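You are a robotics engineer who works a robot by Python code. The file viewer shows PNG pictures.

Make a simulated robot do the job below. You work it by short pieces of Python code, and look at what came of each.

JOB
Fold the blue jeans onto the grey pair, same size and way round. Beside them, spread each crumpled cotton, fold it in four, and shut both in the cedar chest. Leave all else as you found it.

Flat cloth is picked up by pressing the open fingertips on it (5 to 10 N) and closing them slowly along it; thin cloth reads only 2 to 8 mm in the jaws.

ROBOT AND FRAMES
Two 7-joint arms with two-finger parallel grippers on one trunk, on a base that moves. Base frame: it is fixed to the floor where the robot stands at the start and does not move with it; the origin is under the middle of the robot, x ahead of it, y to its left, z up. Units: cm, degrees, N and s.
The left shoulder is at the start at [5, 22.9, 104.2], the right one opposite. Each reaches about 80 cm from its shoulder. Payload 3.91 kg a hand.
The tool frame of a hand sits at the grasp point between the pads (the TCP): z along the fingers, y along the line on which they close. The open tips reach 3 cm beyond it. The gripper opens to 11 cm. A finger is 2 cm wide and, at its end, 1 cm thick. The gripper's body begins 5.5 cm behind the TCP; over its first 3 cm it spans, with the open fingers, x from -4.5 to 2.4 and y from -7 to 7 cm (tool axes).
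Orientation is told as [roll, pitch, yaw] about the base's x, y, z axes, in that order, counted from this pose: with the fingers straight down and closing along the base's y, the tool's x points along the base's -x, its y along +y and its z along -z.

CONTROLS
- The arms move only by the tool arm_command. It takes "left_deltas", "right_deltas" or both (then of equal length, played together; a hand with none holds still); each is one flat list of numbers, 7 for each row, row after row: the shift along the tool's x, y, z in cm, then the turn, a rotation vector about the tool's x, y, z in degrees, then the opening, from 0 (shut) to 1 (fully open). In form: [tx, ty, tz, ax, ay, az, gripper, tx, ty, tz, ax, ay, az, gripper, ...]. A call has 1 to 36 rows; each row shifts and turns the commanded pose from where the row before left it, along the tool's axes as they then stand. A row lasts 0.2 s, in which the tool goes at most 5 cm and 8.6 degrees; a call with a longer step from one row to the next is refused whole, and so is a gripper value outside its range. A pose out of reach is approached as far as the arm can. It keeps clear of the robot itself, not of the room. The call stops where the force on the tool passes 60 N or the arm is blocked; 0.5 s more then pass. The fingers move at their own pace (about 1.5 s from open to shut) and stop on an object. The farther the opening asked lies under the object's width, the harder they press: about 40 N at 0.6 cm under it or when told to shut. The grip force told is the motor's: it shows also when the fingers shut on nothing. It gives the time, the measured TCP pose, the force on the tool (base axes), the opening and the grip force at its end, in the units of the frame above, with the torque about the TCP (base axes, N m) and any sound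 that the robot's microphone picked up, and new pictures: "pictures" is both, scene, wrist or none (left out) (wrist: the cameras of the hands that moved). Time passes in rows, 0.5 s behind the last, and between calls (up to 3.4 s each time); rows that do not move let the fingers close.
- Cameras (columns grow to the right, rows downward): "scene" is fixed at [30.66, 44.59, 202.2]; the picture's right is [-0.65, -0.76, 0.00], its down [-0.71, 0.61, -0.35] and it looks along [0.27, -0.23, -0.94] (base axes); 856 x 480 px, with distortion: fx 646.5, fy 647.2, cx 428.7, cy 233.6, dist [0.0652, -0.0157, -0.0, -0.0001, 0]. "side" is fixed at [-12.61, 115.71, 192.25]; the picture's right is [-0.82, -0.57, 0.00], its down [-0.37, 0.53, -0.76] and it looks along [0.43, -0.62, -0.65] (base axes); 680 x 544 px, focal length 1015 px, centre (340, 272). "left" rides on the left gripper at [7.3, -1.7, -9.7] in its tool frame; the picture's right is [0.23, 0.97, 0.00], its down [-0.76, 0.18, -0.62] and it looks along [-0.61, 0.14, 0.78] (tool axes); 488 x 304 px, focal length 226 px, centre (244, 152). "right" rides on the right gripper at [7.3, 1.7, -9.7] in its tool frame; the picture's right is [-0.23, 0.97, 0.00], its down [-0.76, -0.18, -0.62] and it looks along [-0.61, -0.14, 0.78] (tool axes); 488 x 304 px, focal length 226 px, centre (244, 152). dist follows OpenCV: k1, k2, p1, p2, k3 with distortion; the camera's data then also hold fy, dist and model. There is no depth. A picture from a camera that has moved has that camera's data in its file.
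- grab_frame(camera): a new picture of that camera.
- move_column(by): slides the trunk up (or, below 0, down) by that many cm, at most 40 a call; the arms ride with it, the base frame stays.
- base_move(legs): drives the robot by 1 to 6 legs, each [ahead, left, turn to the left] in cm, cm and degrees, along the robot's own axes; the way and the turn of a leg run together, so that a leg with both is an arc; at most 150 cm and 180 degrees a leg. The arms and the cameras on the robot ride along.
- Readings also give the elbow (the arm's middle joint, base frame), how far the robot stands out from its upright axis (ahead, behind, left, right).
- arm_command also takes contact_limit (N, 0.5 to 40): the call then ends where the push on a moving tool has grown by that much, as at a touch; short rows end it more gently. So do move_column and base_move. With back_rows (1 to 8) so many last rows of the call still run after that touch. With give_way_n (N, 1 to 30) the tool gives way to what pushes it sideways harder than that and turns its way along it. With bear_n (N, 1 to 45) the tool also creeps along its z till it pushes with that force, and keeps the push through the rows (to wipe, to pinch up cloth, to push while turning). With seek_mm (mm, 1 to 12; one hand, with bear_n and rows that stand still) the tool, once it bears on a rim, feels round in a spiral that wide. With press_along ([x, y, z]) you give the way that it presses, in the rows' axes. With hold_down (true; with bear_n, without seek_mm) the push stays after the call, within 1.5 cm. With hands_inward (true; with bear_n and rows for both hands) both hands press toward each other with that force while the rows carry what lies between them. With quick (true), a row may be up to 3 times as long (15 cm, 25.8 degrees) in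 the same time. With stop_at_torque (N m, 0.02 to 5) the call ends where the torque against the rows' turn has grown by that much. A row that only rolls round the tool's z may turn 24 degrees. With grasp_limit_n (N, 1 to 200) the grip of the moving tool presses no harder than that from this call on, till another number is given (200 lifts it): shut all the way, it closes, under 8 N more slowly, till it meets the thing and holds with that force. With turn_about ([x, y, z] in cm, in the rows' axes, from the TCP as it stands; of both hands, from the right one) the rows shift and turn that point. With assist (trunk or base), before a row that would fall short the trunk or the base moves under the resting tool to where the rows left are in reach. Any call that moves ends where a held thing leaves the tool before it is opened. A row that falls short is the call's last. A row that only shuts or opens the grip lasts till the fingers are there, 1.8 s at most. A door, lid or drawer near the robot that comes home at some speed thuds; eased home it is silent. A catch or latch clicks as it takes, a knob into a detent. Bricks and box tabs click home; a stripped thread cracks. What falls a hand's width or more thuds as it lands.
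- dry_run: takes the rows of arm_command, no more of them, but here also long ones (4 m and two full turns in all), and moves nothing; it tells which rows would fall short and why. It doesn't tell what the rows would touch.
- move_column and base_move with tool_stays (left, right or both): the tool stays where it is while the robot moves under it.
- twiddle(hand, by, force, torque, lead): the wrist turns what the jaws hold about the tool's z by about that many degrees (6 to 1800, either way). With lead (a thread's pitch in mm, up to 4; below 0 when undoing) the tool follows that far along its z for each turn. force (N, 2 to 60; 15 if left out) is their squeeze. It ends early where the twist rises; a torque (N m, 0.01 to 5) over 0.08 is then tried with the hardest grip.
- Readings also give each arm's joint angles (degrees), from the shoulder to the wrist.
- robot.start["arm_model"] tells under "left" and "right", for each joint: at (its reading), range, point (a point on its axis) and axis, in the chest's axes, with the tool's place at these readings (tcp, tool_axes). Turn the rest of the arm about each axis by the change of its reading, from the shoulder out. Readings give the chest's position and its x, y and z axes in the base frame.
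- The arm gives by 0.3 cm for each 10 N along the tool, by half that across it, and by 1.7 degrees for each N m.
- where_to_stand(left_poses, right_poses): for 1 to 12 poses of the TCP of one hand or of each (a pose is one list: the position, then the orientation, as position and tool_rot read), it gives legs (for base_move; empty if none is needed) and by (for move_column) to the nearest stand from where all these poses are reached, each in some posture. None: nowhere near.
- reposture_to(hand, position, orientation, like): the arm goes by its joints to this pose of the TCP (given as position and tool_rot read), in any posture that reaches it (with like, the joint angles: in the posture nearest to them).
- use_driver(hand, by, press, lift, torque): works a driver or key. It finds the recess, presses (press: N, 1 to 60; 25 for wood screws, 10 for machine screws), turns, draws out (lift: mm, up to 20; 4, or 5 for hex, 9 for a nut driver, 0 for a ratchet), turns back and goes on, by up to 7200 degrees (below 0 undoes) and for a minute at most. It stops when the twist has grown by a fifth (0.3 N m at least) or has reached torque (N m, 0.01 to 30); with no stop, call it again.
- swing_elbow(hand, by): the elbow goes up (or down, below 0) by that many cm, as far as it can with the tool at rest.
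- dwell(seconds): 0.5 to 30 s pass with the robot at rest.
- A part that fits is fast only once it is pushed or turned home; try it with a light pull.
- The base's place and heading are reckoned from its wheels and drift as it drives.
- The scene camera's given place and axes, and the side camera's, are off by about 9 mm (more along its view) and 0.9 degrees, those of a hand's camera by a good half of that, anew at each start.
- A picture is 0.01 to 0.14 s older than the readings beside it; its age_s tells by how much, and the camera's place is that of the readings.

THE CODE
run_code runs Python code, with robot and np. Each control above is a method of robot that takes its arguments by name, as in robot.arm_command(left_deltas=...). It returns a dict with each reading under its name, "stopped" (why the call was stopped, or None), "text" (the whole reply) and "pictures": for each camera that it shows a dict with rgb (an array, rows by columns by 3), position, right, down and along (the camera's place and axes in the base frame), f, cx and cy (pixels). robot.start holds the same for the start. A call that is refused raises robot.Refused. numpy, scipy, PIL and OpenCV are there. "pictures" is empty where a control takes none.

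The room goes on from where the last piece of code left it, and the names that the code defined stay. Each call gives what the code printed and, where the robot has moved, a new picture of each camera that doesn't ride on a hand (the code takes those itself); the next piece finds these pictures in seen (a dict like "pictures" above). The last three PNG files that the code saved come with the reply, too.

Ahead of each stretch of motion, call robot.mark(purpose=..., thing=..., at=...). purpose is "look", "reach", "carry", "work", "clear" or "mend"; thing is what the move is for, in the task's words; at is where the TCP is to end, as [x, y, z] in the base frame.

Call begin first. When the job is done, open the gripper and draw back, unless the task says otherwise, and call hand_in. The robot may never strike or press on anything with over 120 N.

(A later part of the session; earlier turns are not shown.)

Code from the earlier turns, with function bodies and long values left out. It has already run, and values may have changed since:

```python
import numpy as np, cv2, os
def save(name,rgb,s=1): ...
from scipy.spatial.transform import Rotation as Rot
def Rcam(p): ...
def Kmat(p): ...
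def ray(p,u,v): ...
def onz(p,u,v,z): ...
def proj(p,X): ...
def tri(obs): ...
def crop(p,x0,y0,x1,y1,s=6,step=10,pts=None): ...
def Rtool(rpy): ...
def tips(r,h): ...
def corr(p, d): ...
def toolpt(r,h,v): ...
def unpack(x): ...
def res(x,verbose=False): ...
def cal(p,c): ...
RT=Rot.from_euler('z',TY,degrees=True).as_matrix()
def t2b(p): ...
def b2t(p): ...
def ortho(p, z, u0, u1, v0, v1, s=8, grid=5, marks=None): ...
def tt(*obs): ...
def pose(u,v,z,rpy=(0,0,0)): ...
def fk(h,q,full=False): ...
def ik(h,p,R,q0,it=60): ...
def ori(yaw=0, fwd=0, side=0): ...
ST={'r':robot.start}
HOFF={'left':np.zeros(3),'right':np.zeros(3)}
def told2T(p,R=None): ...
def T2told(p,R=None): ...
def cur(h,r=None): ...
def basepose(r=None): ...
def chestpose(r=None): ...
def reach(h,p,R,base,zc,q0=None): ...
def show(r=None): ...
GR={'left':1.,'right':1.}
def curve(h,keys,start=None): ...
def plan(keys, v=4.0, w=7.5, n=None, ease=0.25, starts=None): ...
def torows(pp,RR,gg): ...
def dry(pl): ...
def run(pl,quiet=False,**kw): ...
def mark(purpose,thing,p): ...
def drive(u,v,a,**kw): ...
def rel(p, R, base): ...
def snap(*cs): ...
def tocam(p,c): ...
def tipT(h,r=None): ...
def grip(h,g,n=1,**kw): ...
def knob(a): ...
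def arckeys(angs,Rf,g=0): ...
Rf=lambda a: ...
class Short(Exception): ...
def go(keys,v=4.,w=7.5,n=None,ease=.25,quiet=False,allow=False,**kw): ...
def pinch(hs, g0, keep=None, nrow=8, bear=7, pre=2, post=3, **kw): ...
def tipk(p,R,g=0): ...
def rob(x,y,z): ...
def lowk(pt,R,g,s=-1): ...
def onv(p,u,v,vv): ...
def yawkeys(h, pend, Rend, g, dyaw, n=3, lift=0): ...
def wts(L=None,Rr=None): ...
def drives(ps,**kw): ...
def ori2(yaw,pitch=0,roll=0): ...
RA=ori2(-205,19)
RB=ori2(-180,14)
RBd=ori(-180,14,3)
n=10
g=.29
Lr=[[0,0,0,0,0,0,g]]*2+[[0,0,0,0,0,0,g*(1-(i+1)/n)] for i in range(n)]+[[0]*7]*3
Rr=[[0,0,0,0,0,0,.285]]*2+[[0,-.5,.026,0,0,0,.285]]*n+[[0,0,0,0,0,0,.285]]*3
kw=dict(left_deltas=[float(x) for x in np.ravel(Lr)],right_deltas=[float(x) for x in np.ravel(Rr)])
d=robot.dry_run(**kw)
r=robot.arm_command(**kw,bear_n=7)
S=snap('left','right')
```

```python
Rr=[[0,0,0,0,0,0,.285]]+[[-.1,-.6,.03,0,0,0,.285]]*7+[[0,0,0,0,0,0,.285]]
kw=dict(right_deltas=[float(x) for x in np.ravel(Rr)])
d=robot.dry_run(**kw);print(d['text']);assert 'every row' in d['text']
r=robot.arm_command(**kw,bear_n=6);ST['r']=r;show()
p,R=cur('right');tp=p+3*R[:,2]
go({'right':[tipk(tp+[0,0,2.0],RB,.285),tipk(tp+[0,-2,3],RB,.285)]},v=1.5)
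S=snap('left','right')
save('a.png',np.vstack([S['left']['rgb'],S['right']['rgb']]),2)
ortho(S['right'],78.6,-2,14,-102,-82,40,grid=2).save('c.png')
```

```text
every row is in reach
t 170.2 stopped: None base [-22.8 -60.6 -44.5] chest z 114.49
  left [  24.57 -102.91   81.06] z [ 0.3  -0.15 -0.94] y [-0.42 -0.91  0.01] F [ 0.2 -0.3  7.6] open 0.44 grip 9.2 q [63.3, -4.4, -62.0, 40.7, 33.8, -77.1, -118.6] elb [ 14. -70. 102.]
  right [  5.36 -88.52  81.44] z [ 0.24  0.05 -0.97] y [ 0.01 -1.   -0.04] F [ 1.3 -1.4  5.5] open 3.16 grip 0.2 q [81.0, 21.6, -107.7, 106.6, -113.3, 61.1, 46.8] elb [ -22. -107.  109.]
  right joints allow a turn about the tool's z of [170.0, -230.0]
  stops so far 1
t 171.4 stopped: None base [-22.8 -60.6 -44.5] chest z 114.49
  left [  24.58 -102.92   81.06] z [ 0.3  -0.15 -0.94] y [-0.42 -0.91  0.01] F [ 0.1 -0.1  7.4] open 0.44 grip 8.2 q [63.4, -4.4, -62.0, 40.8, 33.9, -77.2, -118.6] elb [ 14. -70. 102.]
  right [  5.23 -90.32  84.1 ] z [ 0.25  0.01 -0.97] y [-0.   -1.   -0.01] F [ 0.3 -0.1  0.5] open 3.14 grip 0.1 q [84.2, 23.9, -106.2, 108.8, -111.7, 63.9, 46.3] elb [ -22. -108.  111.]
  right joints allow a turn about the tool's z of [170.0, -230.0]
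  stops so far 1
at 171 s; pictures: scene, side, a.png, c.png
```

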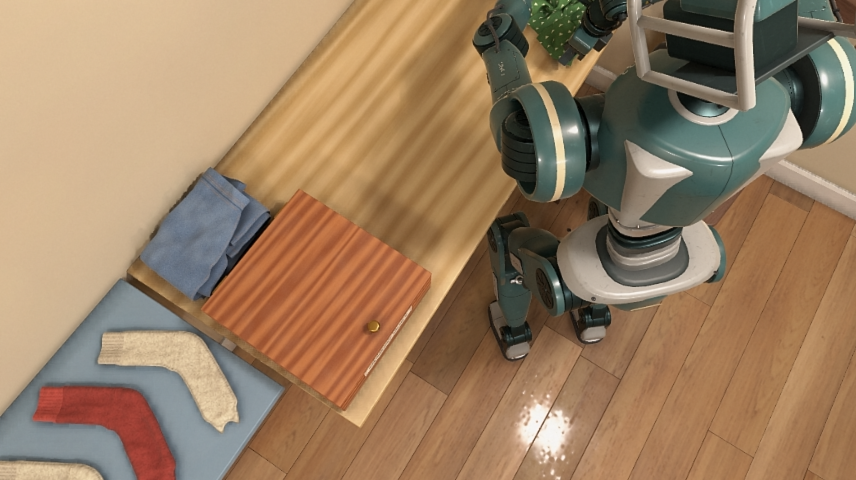

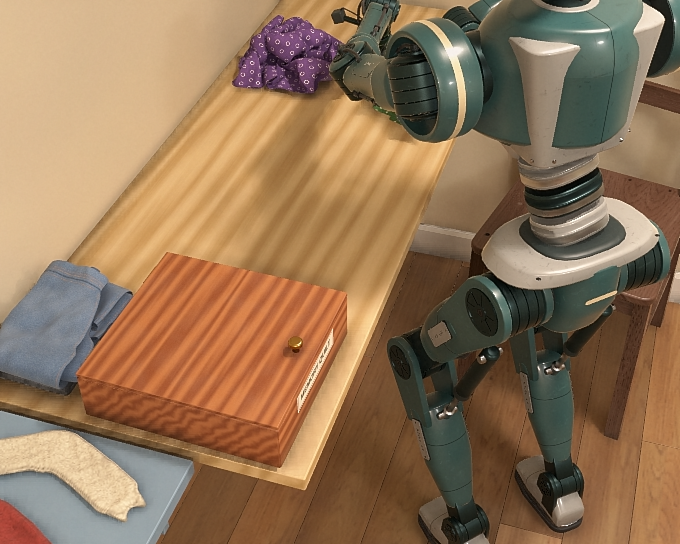

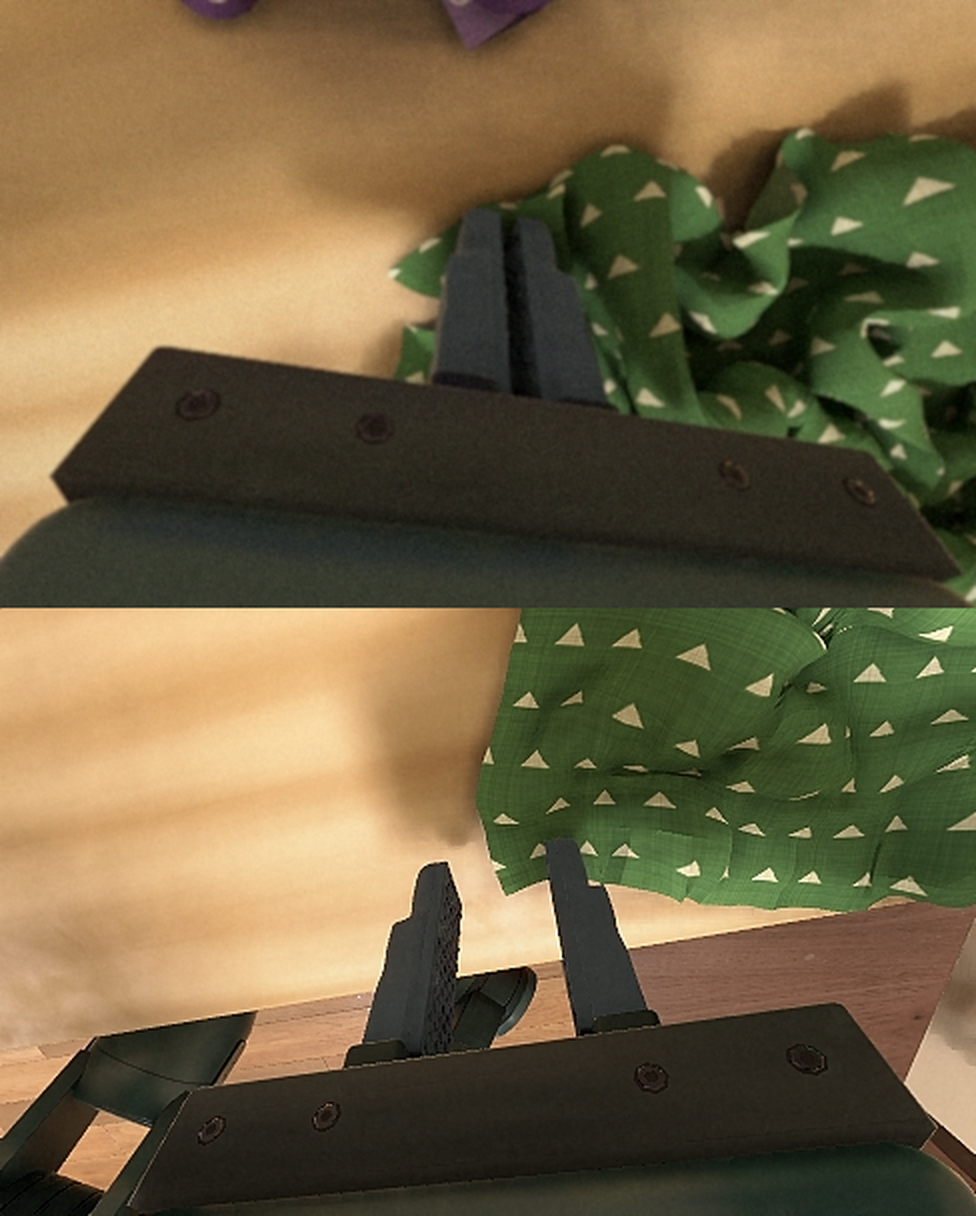

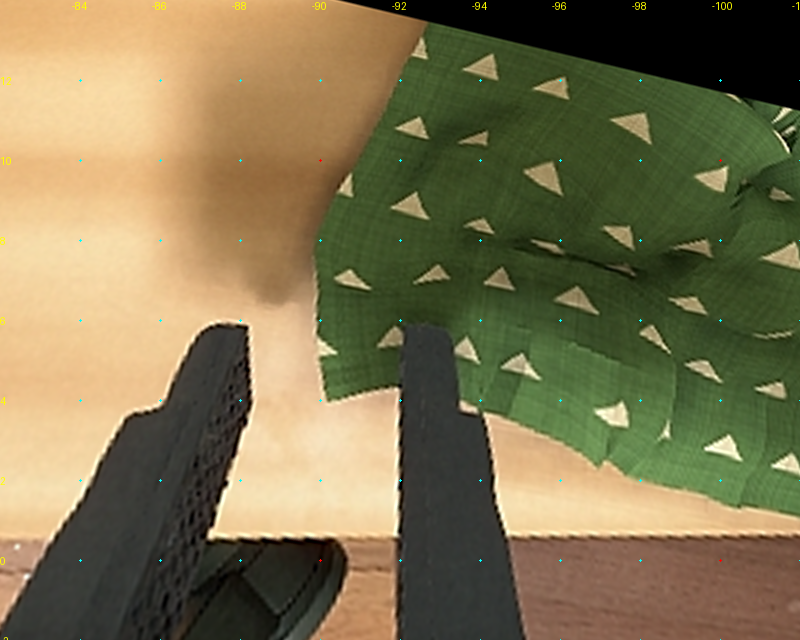

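```python
go({'right':[tipk([6.2,-92.8,79.8],RB,.29),tipk([6.2,-92.8,78.1],RB,.29)]},v=1.2,contact_limit=4)
r=pinch(['right'],.29,bear=7,nrow=7)
r=grip('left',0,3)
S=snap('left','right')
save('a.png',np.vstack([S['left']['rgb'],S['right']['rgb']]),2)
```

```text
t 174.0 stopped: stopped in row 6 (right hand): the force on the tool changed by as much as was asked; the commanded pose now lies on the row's line, as far along as the tool got base [-22.8 -60.6 -44.5] chest z 114.47
  left [  24.6  -102.95   81.2 ] z [ 0.3  -0.15 -0.94] y [-0.42 -0.91  0.01] F [0.3 0.3 2.8] open 0.36 grip 5.2 q [63.4, -4.3, -62.0, 41.2, 33.7, -77.3, -118.5] elb [ 14. -70. 101.]
  right [  5.51 -92.72  81.37] z [ 0.24  0.   -0.97] y [-0. -1. -0.] F [0.6 0.  0.7] open 3.14 grip 0.0 q [81.5, 25.0, -107.4, 104.1, -112.7, 61.1, 41.6] elb [ -23. -108.  110.]
  right joints allow a turn about the tool's z of [170.0, -220.0]
  stops so far 1
  stopped in row 6 (right hand) the force on the tool changed by as much as was asked; the commanded pose now lies on the row's line, as far along as the tool got
t 178.1 stopped: None base [-22.8 -60.6 -44.5] chest z 114.49
  left [  24.59 -102.96   81.19] z [ 0.3  -0.15 -0.94] y [-0.42 -0.91  0.01] F [0.6 0.1 3.7] open 0.36 grip 4.5 q [63.4, -4.4, -62.0, 41.0, 33.7, -77.3, -118.5] elb [ 14. -70. 101.]
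  right [  5.63 -92.78  81.33] z [ 0.25  0.   -0.97] y [ 0. -1.  0.] F [1.  0.4 5.4] open 0.18 grip 40.1 q [81.3, 25.0, -107.2, 104.0, -113.1, 60.9, 41.5] elb [ -23. -108.  109.]
  left_mean force [0.45, 0.34, 2.89]
  right_mean force [0.06, 0.13, 6.93]
  right joints allow a turn about the tool's z of [170.0, -220.0]
  stops so far 1
t 178.8 stopped: None base [-22.8 -60.6 -44.5] chest z 114.49
  left [  24.58 -102.96   81.2 ] z [ 0.3  -0.15 -0.94] y [-0.42 -0.91  0.01] F [0.4 0.1 3. ] open 0.36 grip 4.6 q [63.4, -4.4, -62.0, 41.1, 33.7, -77.3, -118.5] elb [ 14. -70. 101.]
  right [  5.63 -92.78  81.33] z [ 0.25  0.   -0.97] y [ 0. -1. -0.] F [0.5 0.2 6.1] open 0.18 grip 39.7 q [81.2, 25.1, -107.2, 104.0, -113.1, 60.9, 41.5] elb [ -23. -108.  109.]
  left_mean force [0.44, 0.33, 3.1]
  right_mean force [0.36, 0.38, 5.99]
  left joints allow a turn about the tool's z of [60.0, -310.0]
  stops so far 1
at 179 s; pictures: scene, side, a.png
```

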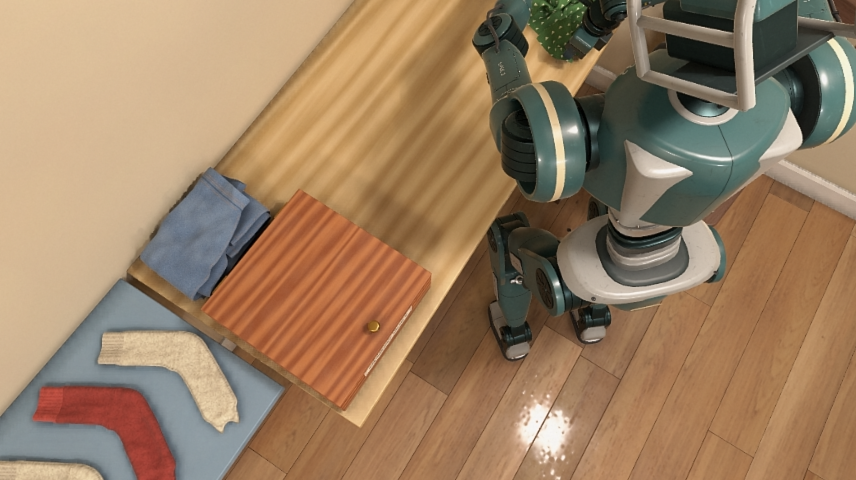

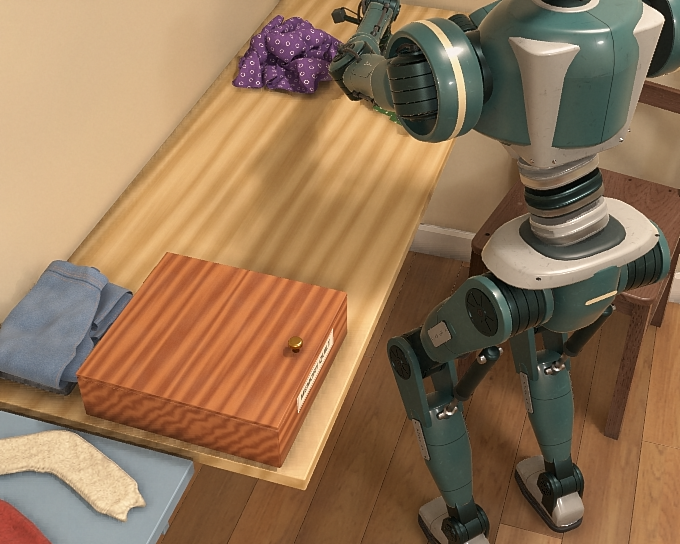

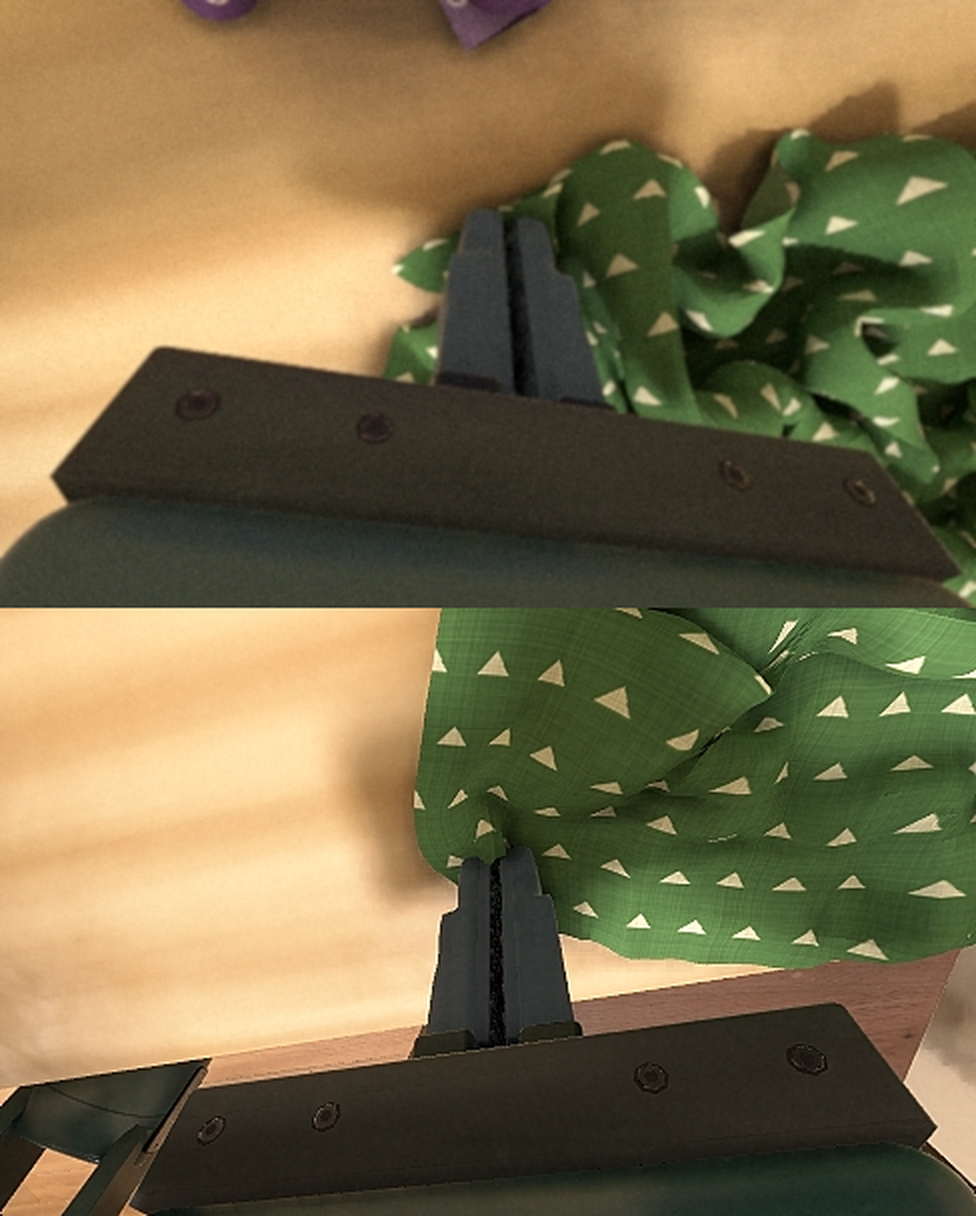

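```python
r=robot.arm_command(left_deltas=[0,0,0,0,0,0,.085, 0,0,0,0,0,0,0, 0,0,0,0,0,0,0, 0,0,0,0,0,0,0]);ST['r']=r;show()
S=snap('left');save('a.png',S['left']['rgb'],2)
```

```text
t 184.8 stopped: None base [-22.8 -60.6 -44.5] chest z 114.49
  left [  24.58 -102.9    81.18] z [ 0.31 -0.15 -0.94] y [-0.42 -0.91  0.01] F [0.2 0.3 3.4] open 0.22 grip 18.2 q [63.2, -4.1, -62.2, 41.7, 33.5, -77.3, -118.2] elb [ 14. -70. 101.]
  right [  5.63 -92.77  81.33] z [ 0.25  0.   -0.97] y [ 0. -1. -0.] F [0.7 0.3 5.9] open 0.18 grip 40.1 q [81.2, 25.1, -107.2, 104.0, -113.1, 60.8, 41.5] elb [ -23. -108.  109.]
  left_mean force [0.15, 0.28, 3.29]
  right_mean force [0.45, 0.45, 6.03]
  left joints allow a turn about the tool's z of [60.0, -310.0]
  stops so far 1
at 185 s; pictures: scene, side, a.png
```

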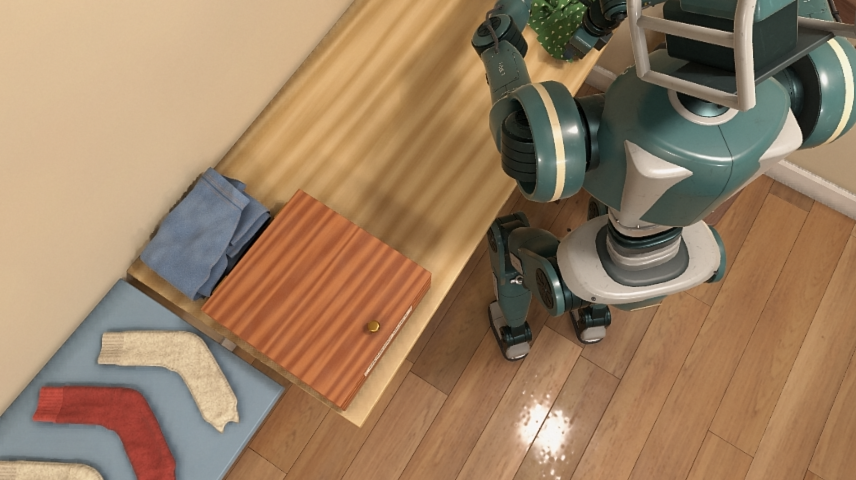

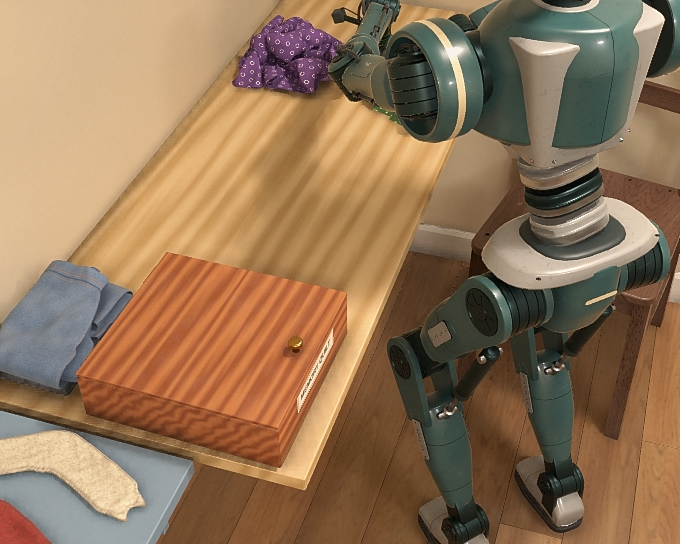

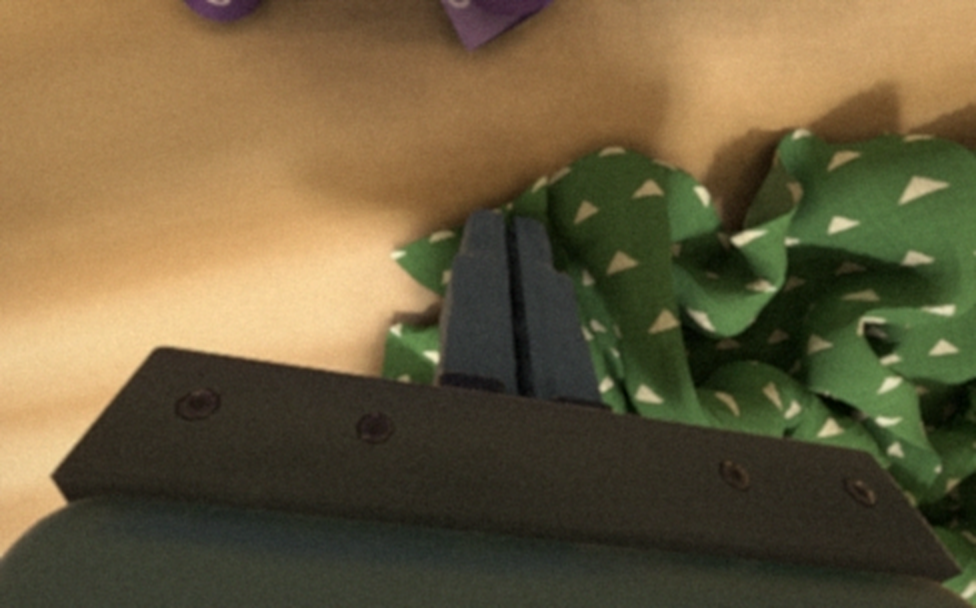

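```python
def rk(x,y,z,R,g=0,base=None):
    u0,v0,a0=base or basepose();Q=Rot.from_euler('z',a0,degrees=True).as_matrix()
    return tipk(Q@np.array([x,y,z])+[u0,v0,0],Q@R,g)
mark('work','green cotton, lifted to spread',rk(50,0,124,ori(0))[0])
go({'left':[tipk([24.5,-100,84],ori2(-198,18)),tipk([24,-90,98],ori(-165,18,-8)),rk(50,15,121,ori(-90,32))],
    'right':[tipk([5.5,-93,84],ori2(-176,12)),tipk([3,-97,98],ori(-160,12,-8)),rk(50,-15,121,ori(-90,32))]},v=3.5)
S=snap('left','right','side')
save('a.png',np.vstack([S['left']['rgb'],S['right']['rgb']]),2)
```

```text
t 189.1 stopped: None base [-22.8 -60.6 -44.5] chest z 114.43
  left [ 22.52 -84.05 123.45] z [ 0.37 -0.37 -0.85] y [ 0.61 -0.6   0.52] F [ 0.1 -0.  -0.3] open 0.22 grip 17.5 q [116.1, 36.8, -75.5, 99.2, 87.5, -101.7, -28.0] elb [ 25. -52. 126.]
  right [   1.4  -105.27  123.29] z [ 0.37 -0.37 -0.85] y [ 0.61 -0.6   0.52] F [ 0.5 -0.3 -0.1] open 0.18 grip 39.7 q [124.9, 38.0, -87.3, 99.7, -86.8, 94.4, -28.0] elb [ -33. -107.  129.]
  left joints allow a turn about the tool's z of [140.0, -200.0]
  right joints allow a turn about the tool's z of [200.0, -140.0]
  stops so far 1
at 190 s; pictures: scene, side, a.png
```

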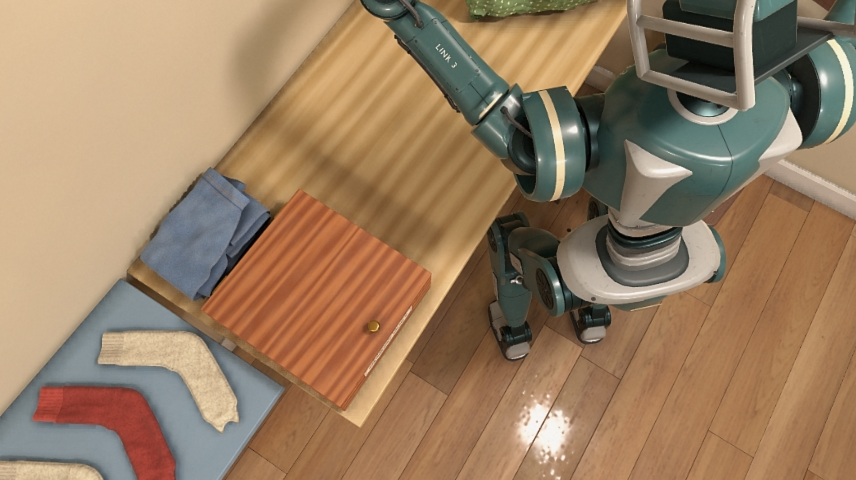

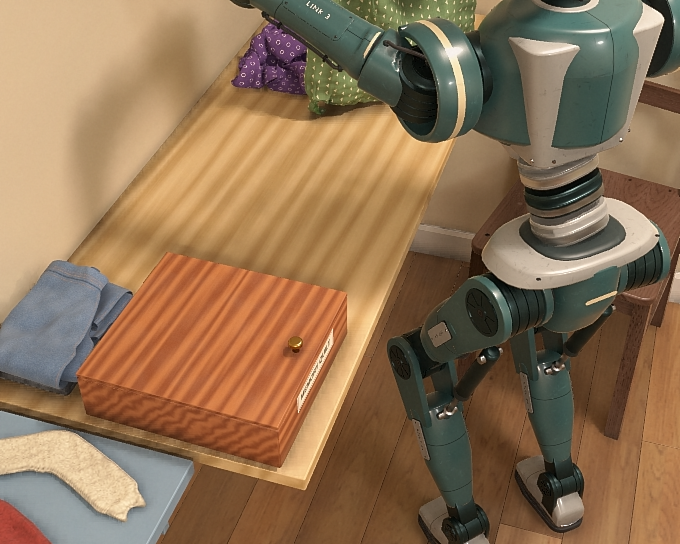

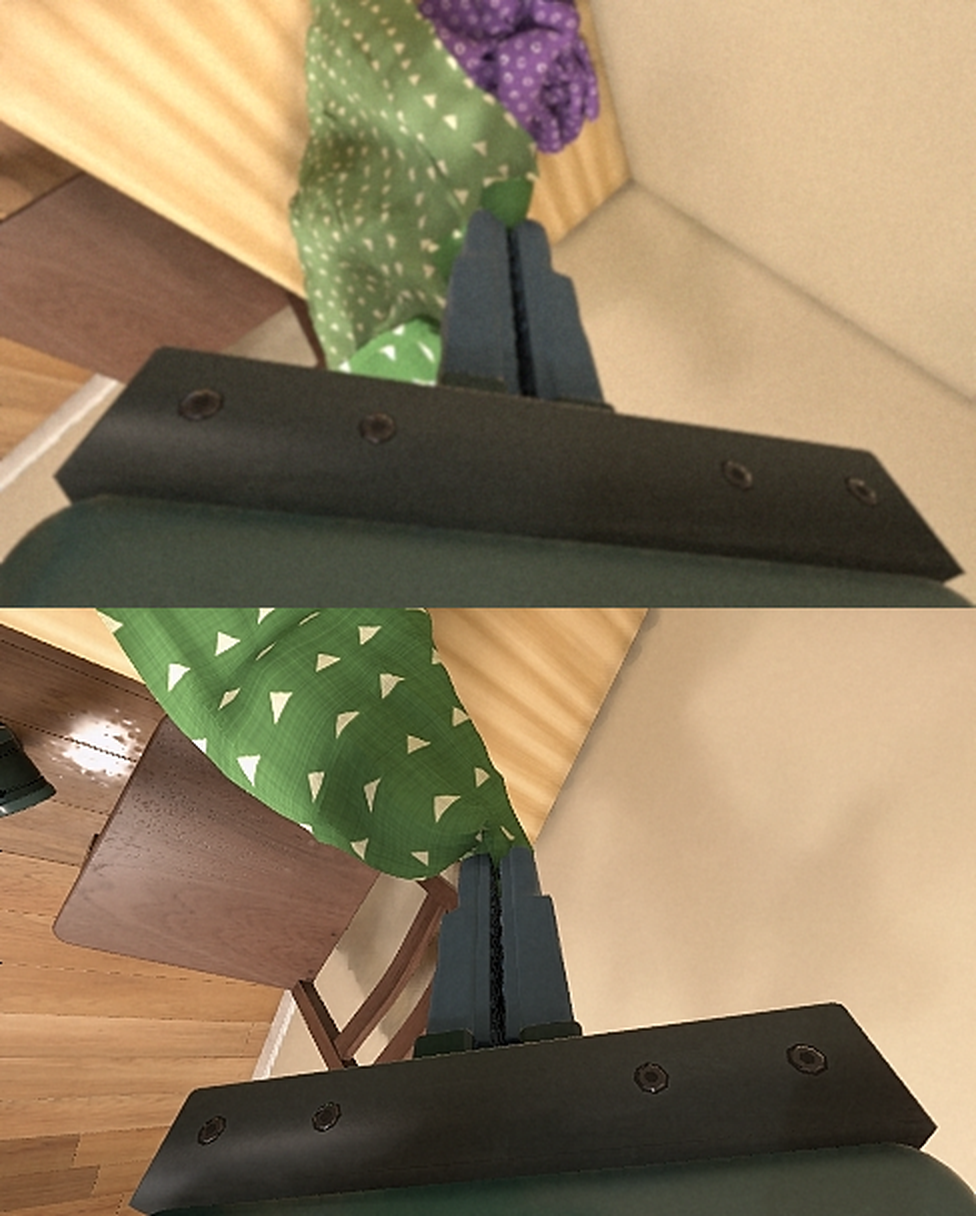

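```python
B4=(-18.5,-60.3,0)
mark('carry','green cotton to the clear table',[30,-60,123])
drives([B4])
S=snap('left','right','side','scene')
save('a.png',np.vstack([S['left']['rgb'],S['right']['rgb']]),2)
crop(S['side'],130,0,460,240,4,20).save('b.png')
crop(S['scene'],200,0,560,200,4,20).save('c.png')
```

```text
t 192.9 stopped: None base [-18.6 -60.2   0.3] chest z 114.44
  left [ 30.18 -45.16 123.42] z [ 0.52  0.   -0.85] y [0.85 0.01 0.52] F [-0.1 -0.3 -0.1] open 0.22 grip 18.3 q [116.0, 36.7, -75.4, 99.3, 87.4, -101.7, -28.0] elb [  9. -20. 126.]
  right [ 30.29 -75.07 123.25] z [ 0.53 -0.   -0.85] y [0.85 0.01 0.53] F [0.2 0.5 0.2] open 0.18 grip 40.1 q [124.9, 38.0, -87.3, 99.8, -86.8, 94.4, -28.0] elb [   8. -100.  129.]
  stops so far 1
at 193 s; pictures: scene, side, a.png, b.png, c.png
```

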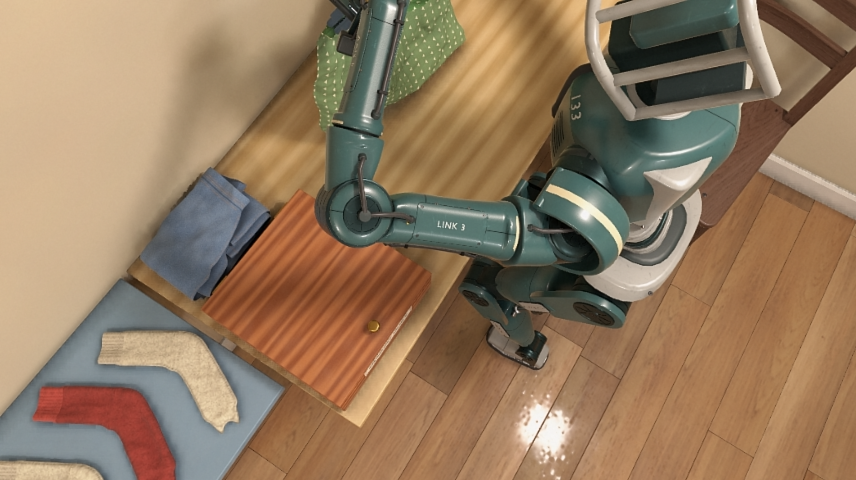

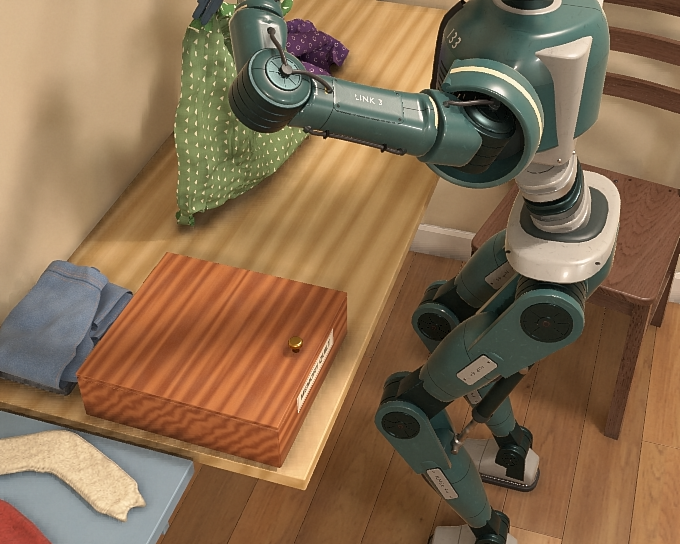

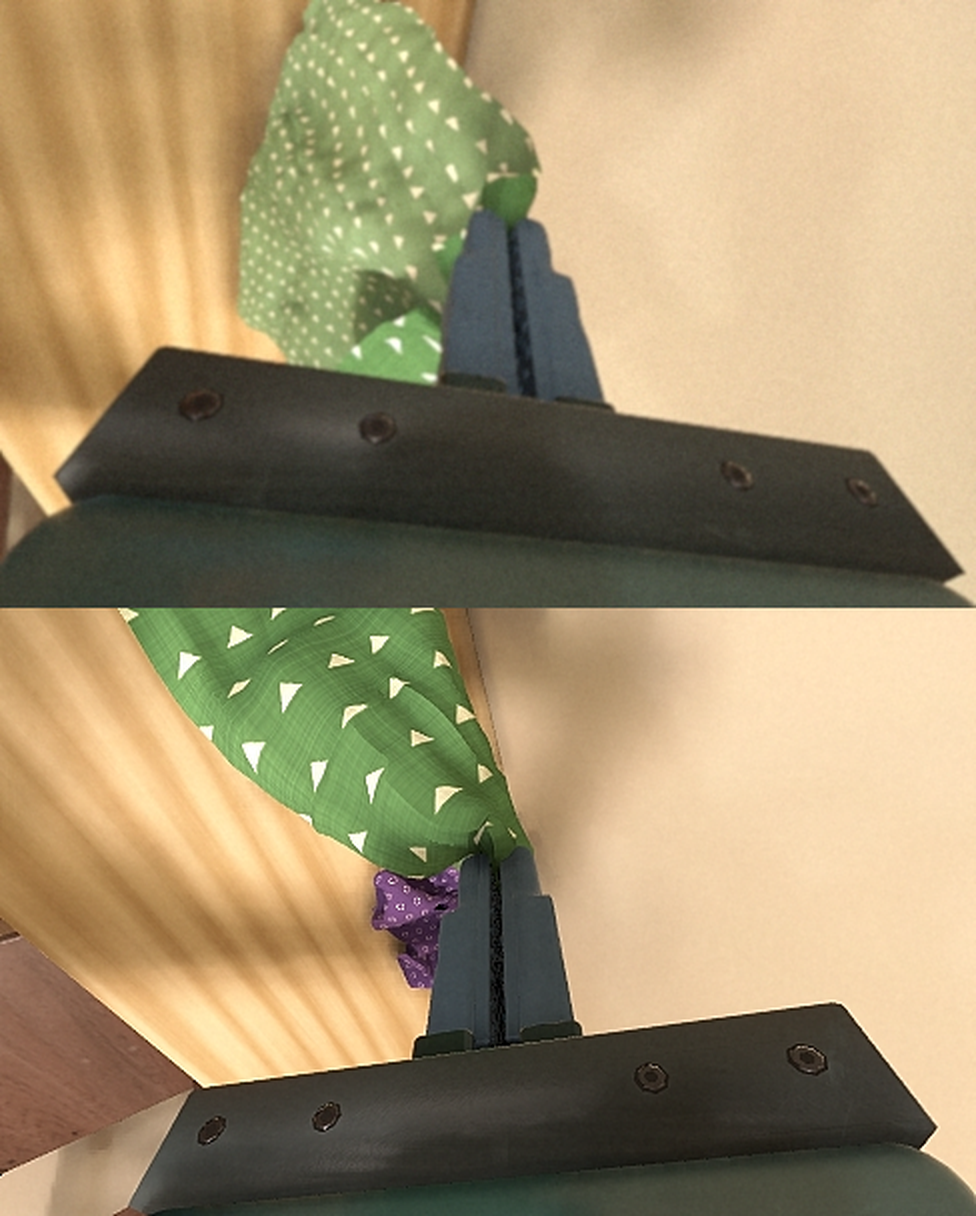

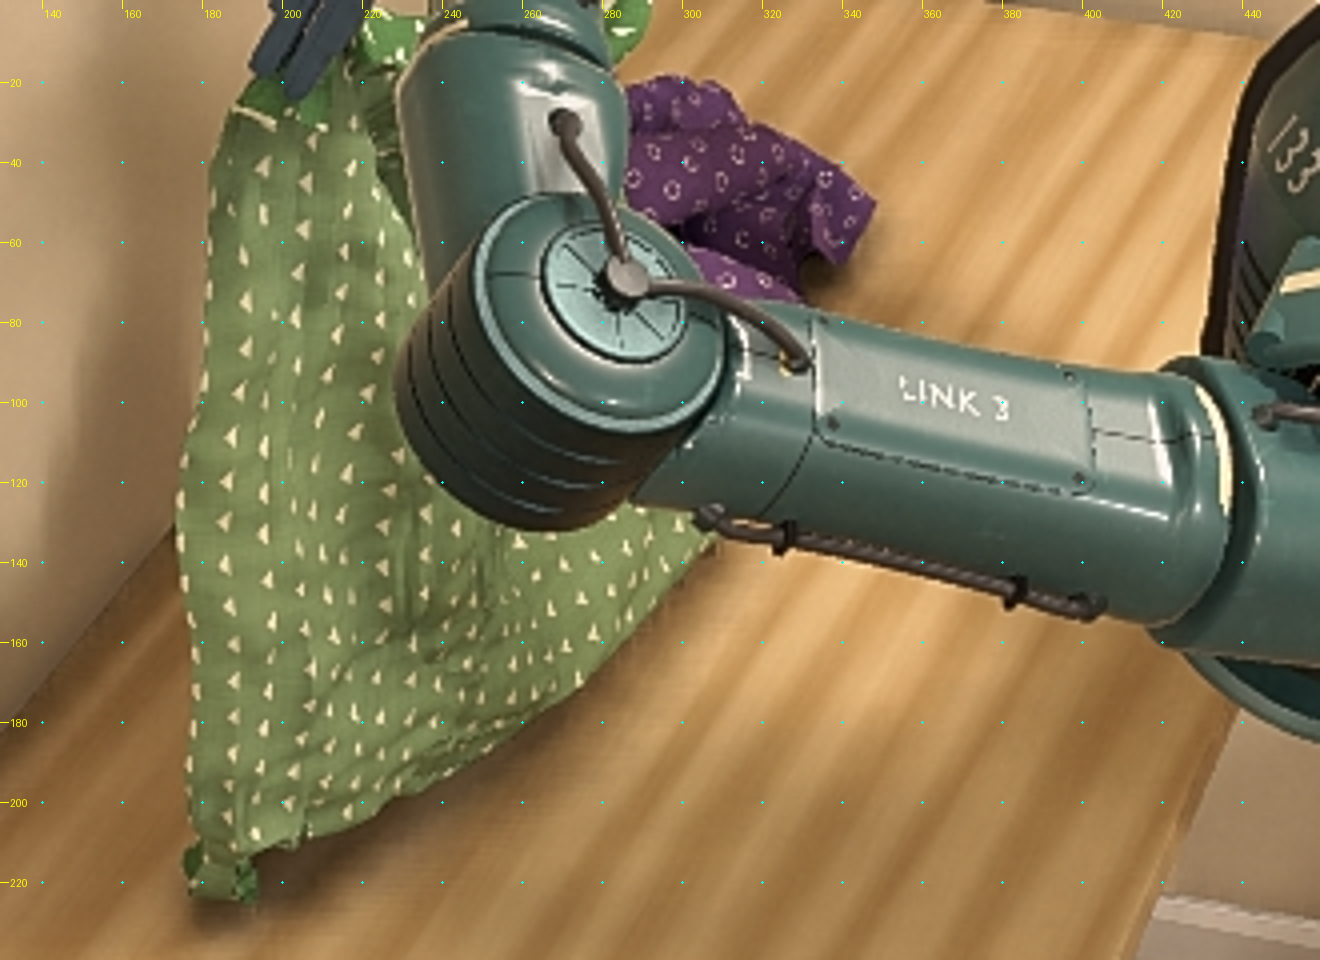

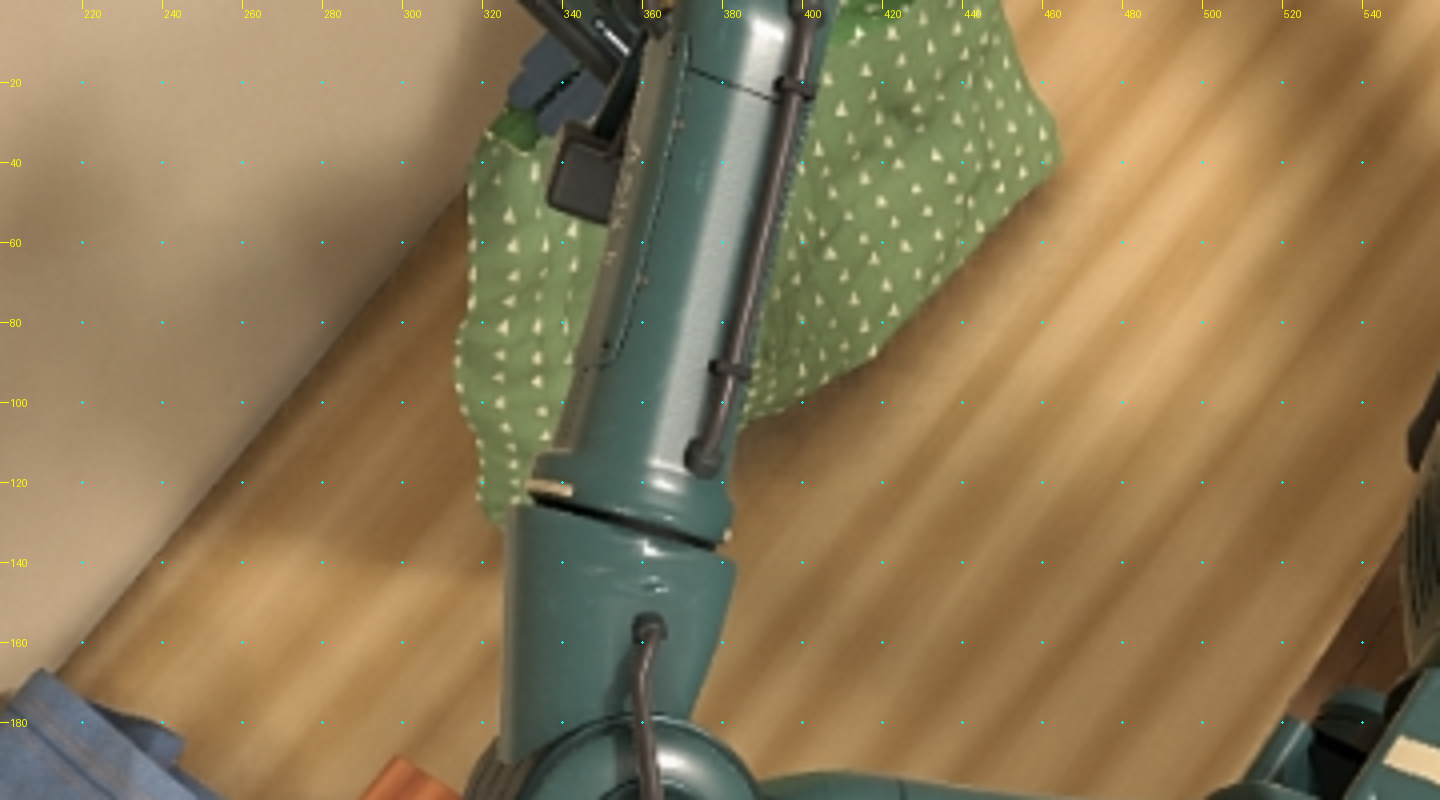

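```python
def onu(p,u,v,uu):
    o,d=ray(p,u,v);o=b2t(o);d=RT.T@d;return o+d*(uu-o[0])/d[0]
print('kink',tt((S['scene'],418.5,88.5),(S['side'],274,171)),'left edge',tt((S['scene'],321,130),(S['side'],177,210)))
print('right bottom',[b2t(onz(S['scene'],464,38,z)).round(1) for z in(79,81,83)],'left bottom',[b2t(onz(S['side'],185,224,z)).round(1) for z in(79,81,83)])
print('left tip seen',tt((S['scene'],332.5,29),(S['side'],199,20)),(cur('left')[0]+3*cur('left')[1][:,2]).round(1))
mark('work','green cotton, top edge pulled taut',[30,-41,123])
RH=ori(-90,32)
go({'left':[tipk([31.8,-39.5,121],RH)],'right':[tipk([31.8,-80.5,121],RH)]},v=.5,ease=0,contact_limit=2)
S=snap('left','right','side','scene')
save('a.png',np.vstack([S['left']['rgb'],S['right']['rgb']]),2)
print(np.linalg.norm(cur('left')[0]-cur('right')[0]))
```

```text
kink (array([ 29.3, -65.8,  79.4]), [0.12, 0.12]) left edge (array([ 39.3, -44.1,  83.5]), [0.02, 0.02])
right bottom [array([ 27.8, -82.9,  79. ]), array([ 27.1, -81.5,  81. ]), array([ 26.4, -80.1,  83. ])] left bottom [array([ 39.1, -46. ,  79. ]), array([ 37.9, -43.8,  81. ]), array([ 36.6, -41.5,  83. ])]
left tip seen (array([ 31.2, -44.6, 121. ]), [0.05, 0.05]) [ 31.7 -45.1 120.9]
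t 196.4 stopped: stopped in row 12 (right hand): the force on the tool changed by as much as was asked; the commanded pose now lies on the row's line, as far along as the tool got base [-18.6 -60.2   0.3] chest z 114.44
  left [ 30.19 -40.07 123.52] z [ 0.53  0.   -0.85] y [0.85 0.   0.53] F [ 0.  -1.7 -0.4] open 0.22 grip 17.7 q [114.9, 44.3, -73.8, 100.9, 87.3, -101.9, -34.5] elb [  7. -17. 125.]
  right [ 30.19 -79.94 123.5 ] z [ 0.53  0.   -0.85] y [0.85 0.01 0.53] F [0.5 1.8 0. ] open 0.18 grip 40.3 q [124.6, 45.3, -86.4, 101.3, -86.9, 95.2, -33.8] elb [   6. -103.  128.]
  left joints allow a turn about the tool's z of [130.0, -200.0]
  right joints allow a turn about the tool's z of [200.0, -130.0]
  stops so far 1
  stopped in row 12 (right hand) the force on the tool changed by as much as was asked; the commanded pose now lies on the row's line, as far along as the tool got
39.87239772072906
at 197 s; pictures: scene, side, a.png
```

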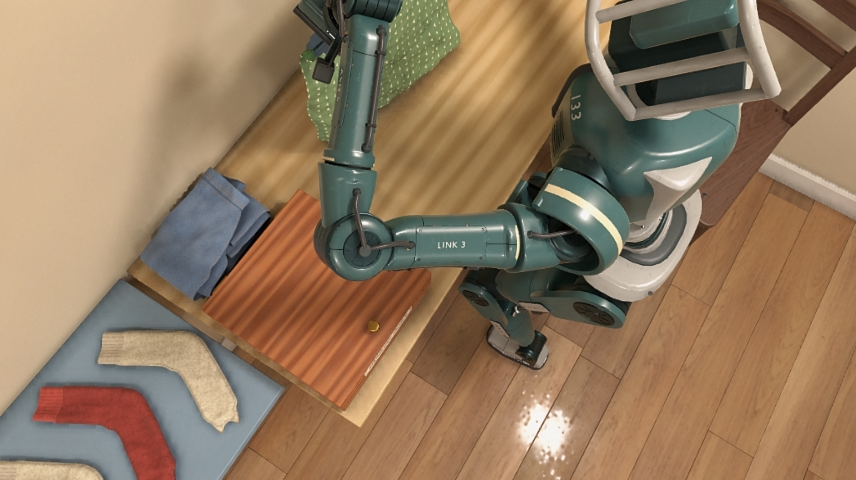

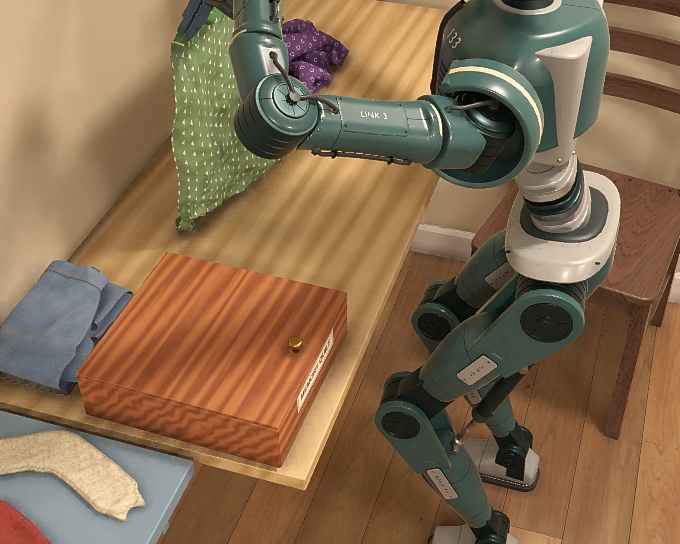

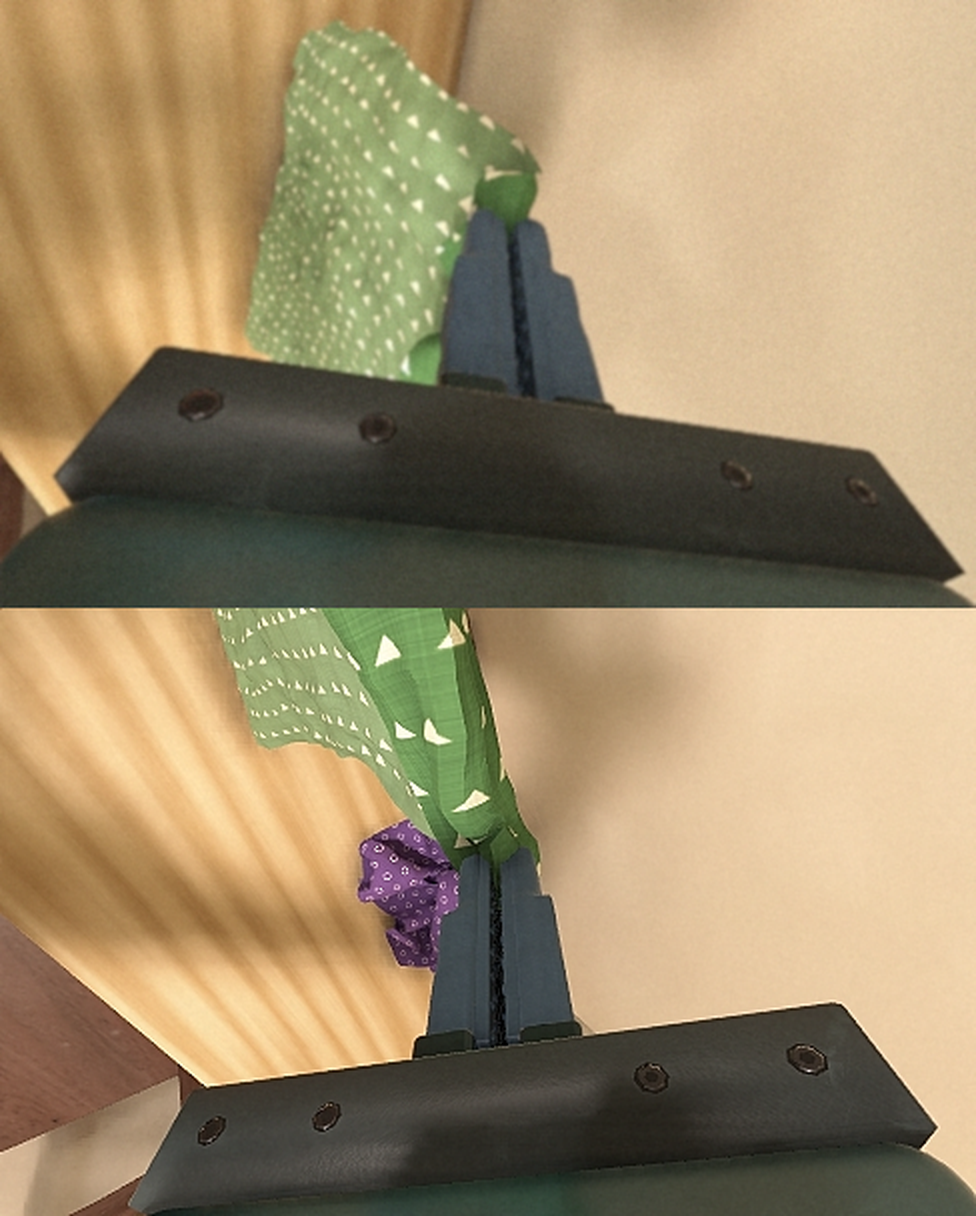

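```python
HOFF['left']=np.array([.1,.1,0.]);HOFF['right']=np.array([.1,.1,0.])
def both(path,vc,half,yaw=-90):
    return {h:[tipk([u,vc+s*(half if len(k)==0 else k[0]),z],ori(yaw,f)) for u,z,f,*k in path] for h,s in(('left',1),('right',-1))}
mark('work','green cotton, laid out flat',[5.6,-41.5,82.3])
go(both([(49,122,34)],-61,19.7),v=2.6)
go(both([(46,118.6,33),(36,109.5,27),(24,98,16),(13,87.3,4),(7.3,82,-4,19.4),(5.6,79.3,-6,19.3)],-61,19.6),v=3.0,ease=.15)
S=snap('left','right','side','scene')
save('a.png',np.vstack([S['left']['rgb'],S['right']['rgb']]),2)
ortho(S['scene'],78,-4,58,-100,-28,16).save('b.png')
ortho(S['side'],78,-4,58,-100,-28,16).save('c.png')
```

```text
t 199.6 stopped: None base [-18.6 -60.2   0.3] chest z 114.45
  left [ 47.28 -41.29 124.61] z [ 0.56  0.   -0.83] y [ 0.83 -0.    0.56] F [ 0.1 -0.2 -0.3] open 0.22 grip 17.7 q [112.4, 19.7, -78.3, 50.8, 76.7, -89.0, -60.3] elb [ 14. -28. 126.]
  right [ 47.33 -80.74 124.49] z [ 0.56 -0.   -0.83] y [ 0.83 -0.    0.56] F [0.4 0.8 0.1] open 0.18 grip 40.2 q [116.6, 24.4, -88.5, 53.1, -94.7, 84.8, -60.7] elb [ 13. -94. 127.]
  left joints allow a turn about the tool's z of [110.0, -230.0]
  right joints allow a turn about the tool's z of [230.0, -110.0]
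  stops so far 1
t 205.5 stopped: None base [-18.6 -60.2   0.3] chest z 114.47
  left [  6.09 -41.75  82.11] z [-0.1  -0.   -0.99] y [ 0.99 -0.   -0.1 ] F [ 0.3 -0.1  0.6] open 0.22 grip 18.2 q [68.8, 55.1, -101.3, 137.2, 66.3, -80.7, -5.6] elb [  4. -13. 107.]
  right [  5.97 -80.19  82.26] z [-0.1   0.01 -0.99] y [ 0.99 -0.   -0.1 ] F [0.6 0.5 0.4] open 0.2 grip 39.8 q [81.6, 59.3, -115.6, 138.8, -112.2, 72.8, -6.3] elb [   4. -108.  111.]
  left joints allow a turn about the tool's z of [170.0, -180.0]
  right joints allow a turn about the tool's z of [180.0, -170.0]
  stops so far 1
at 205 s; pictures: scene, side, a.png, b.png, c.png
```

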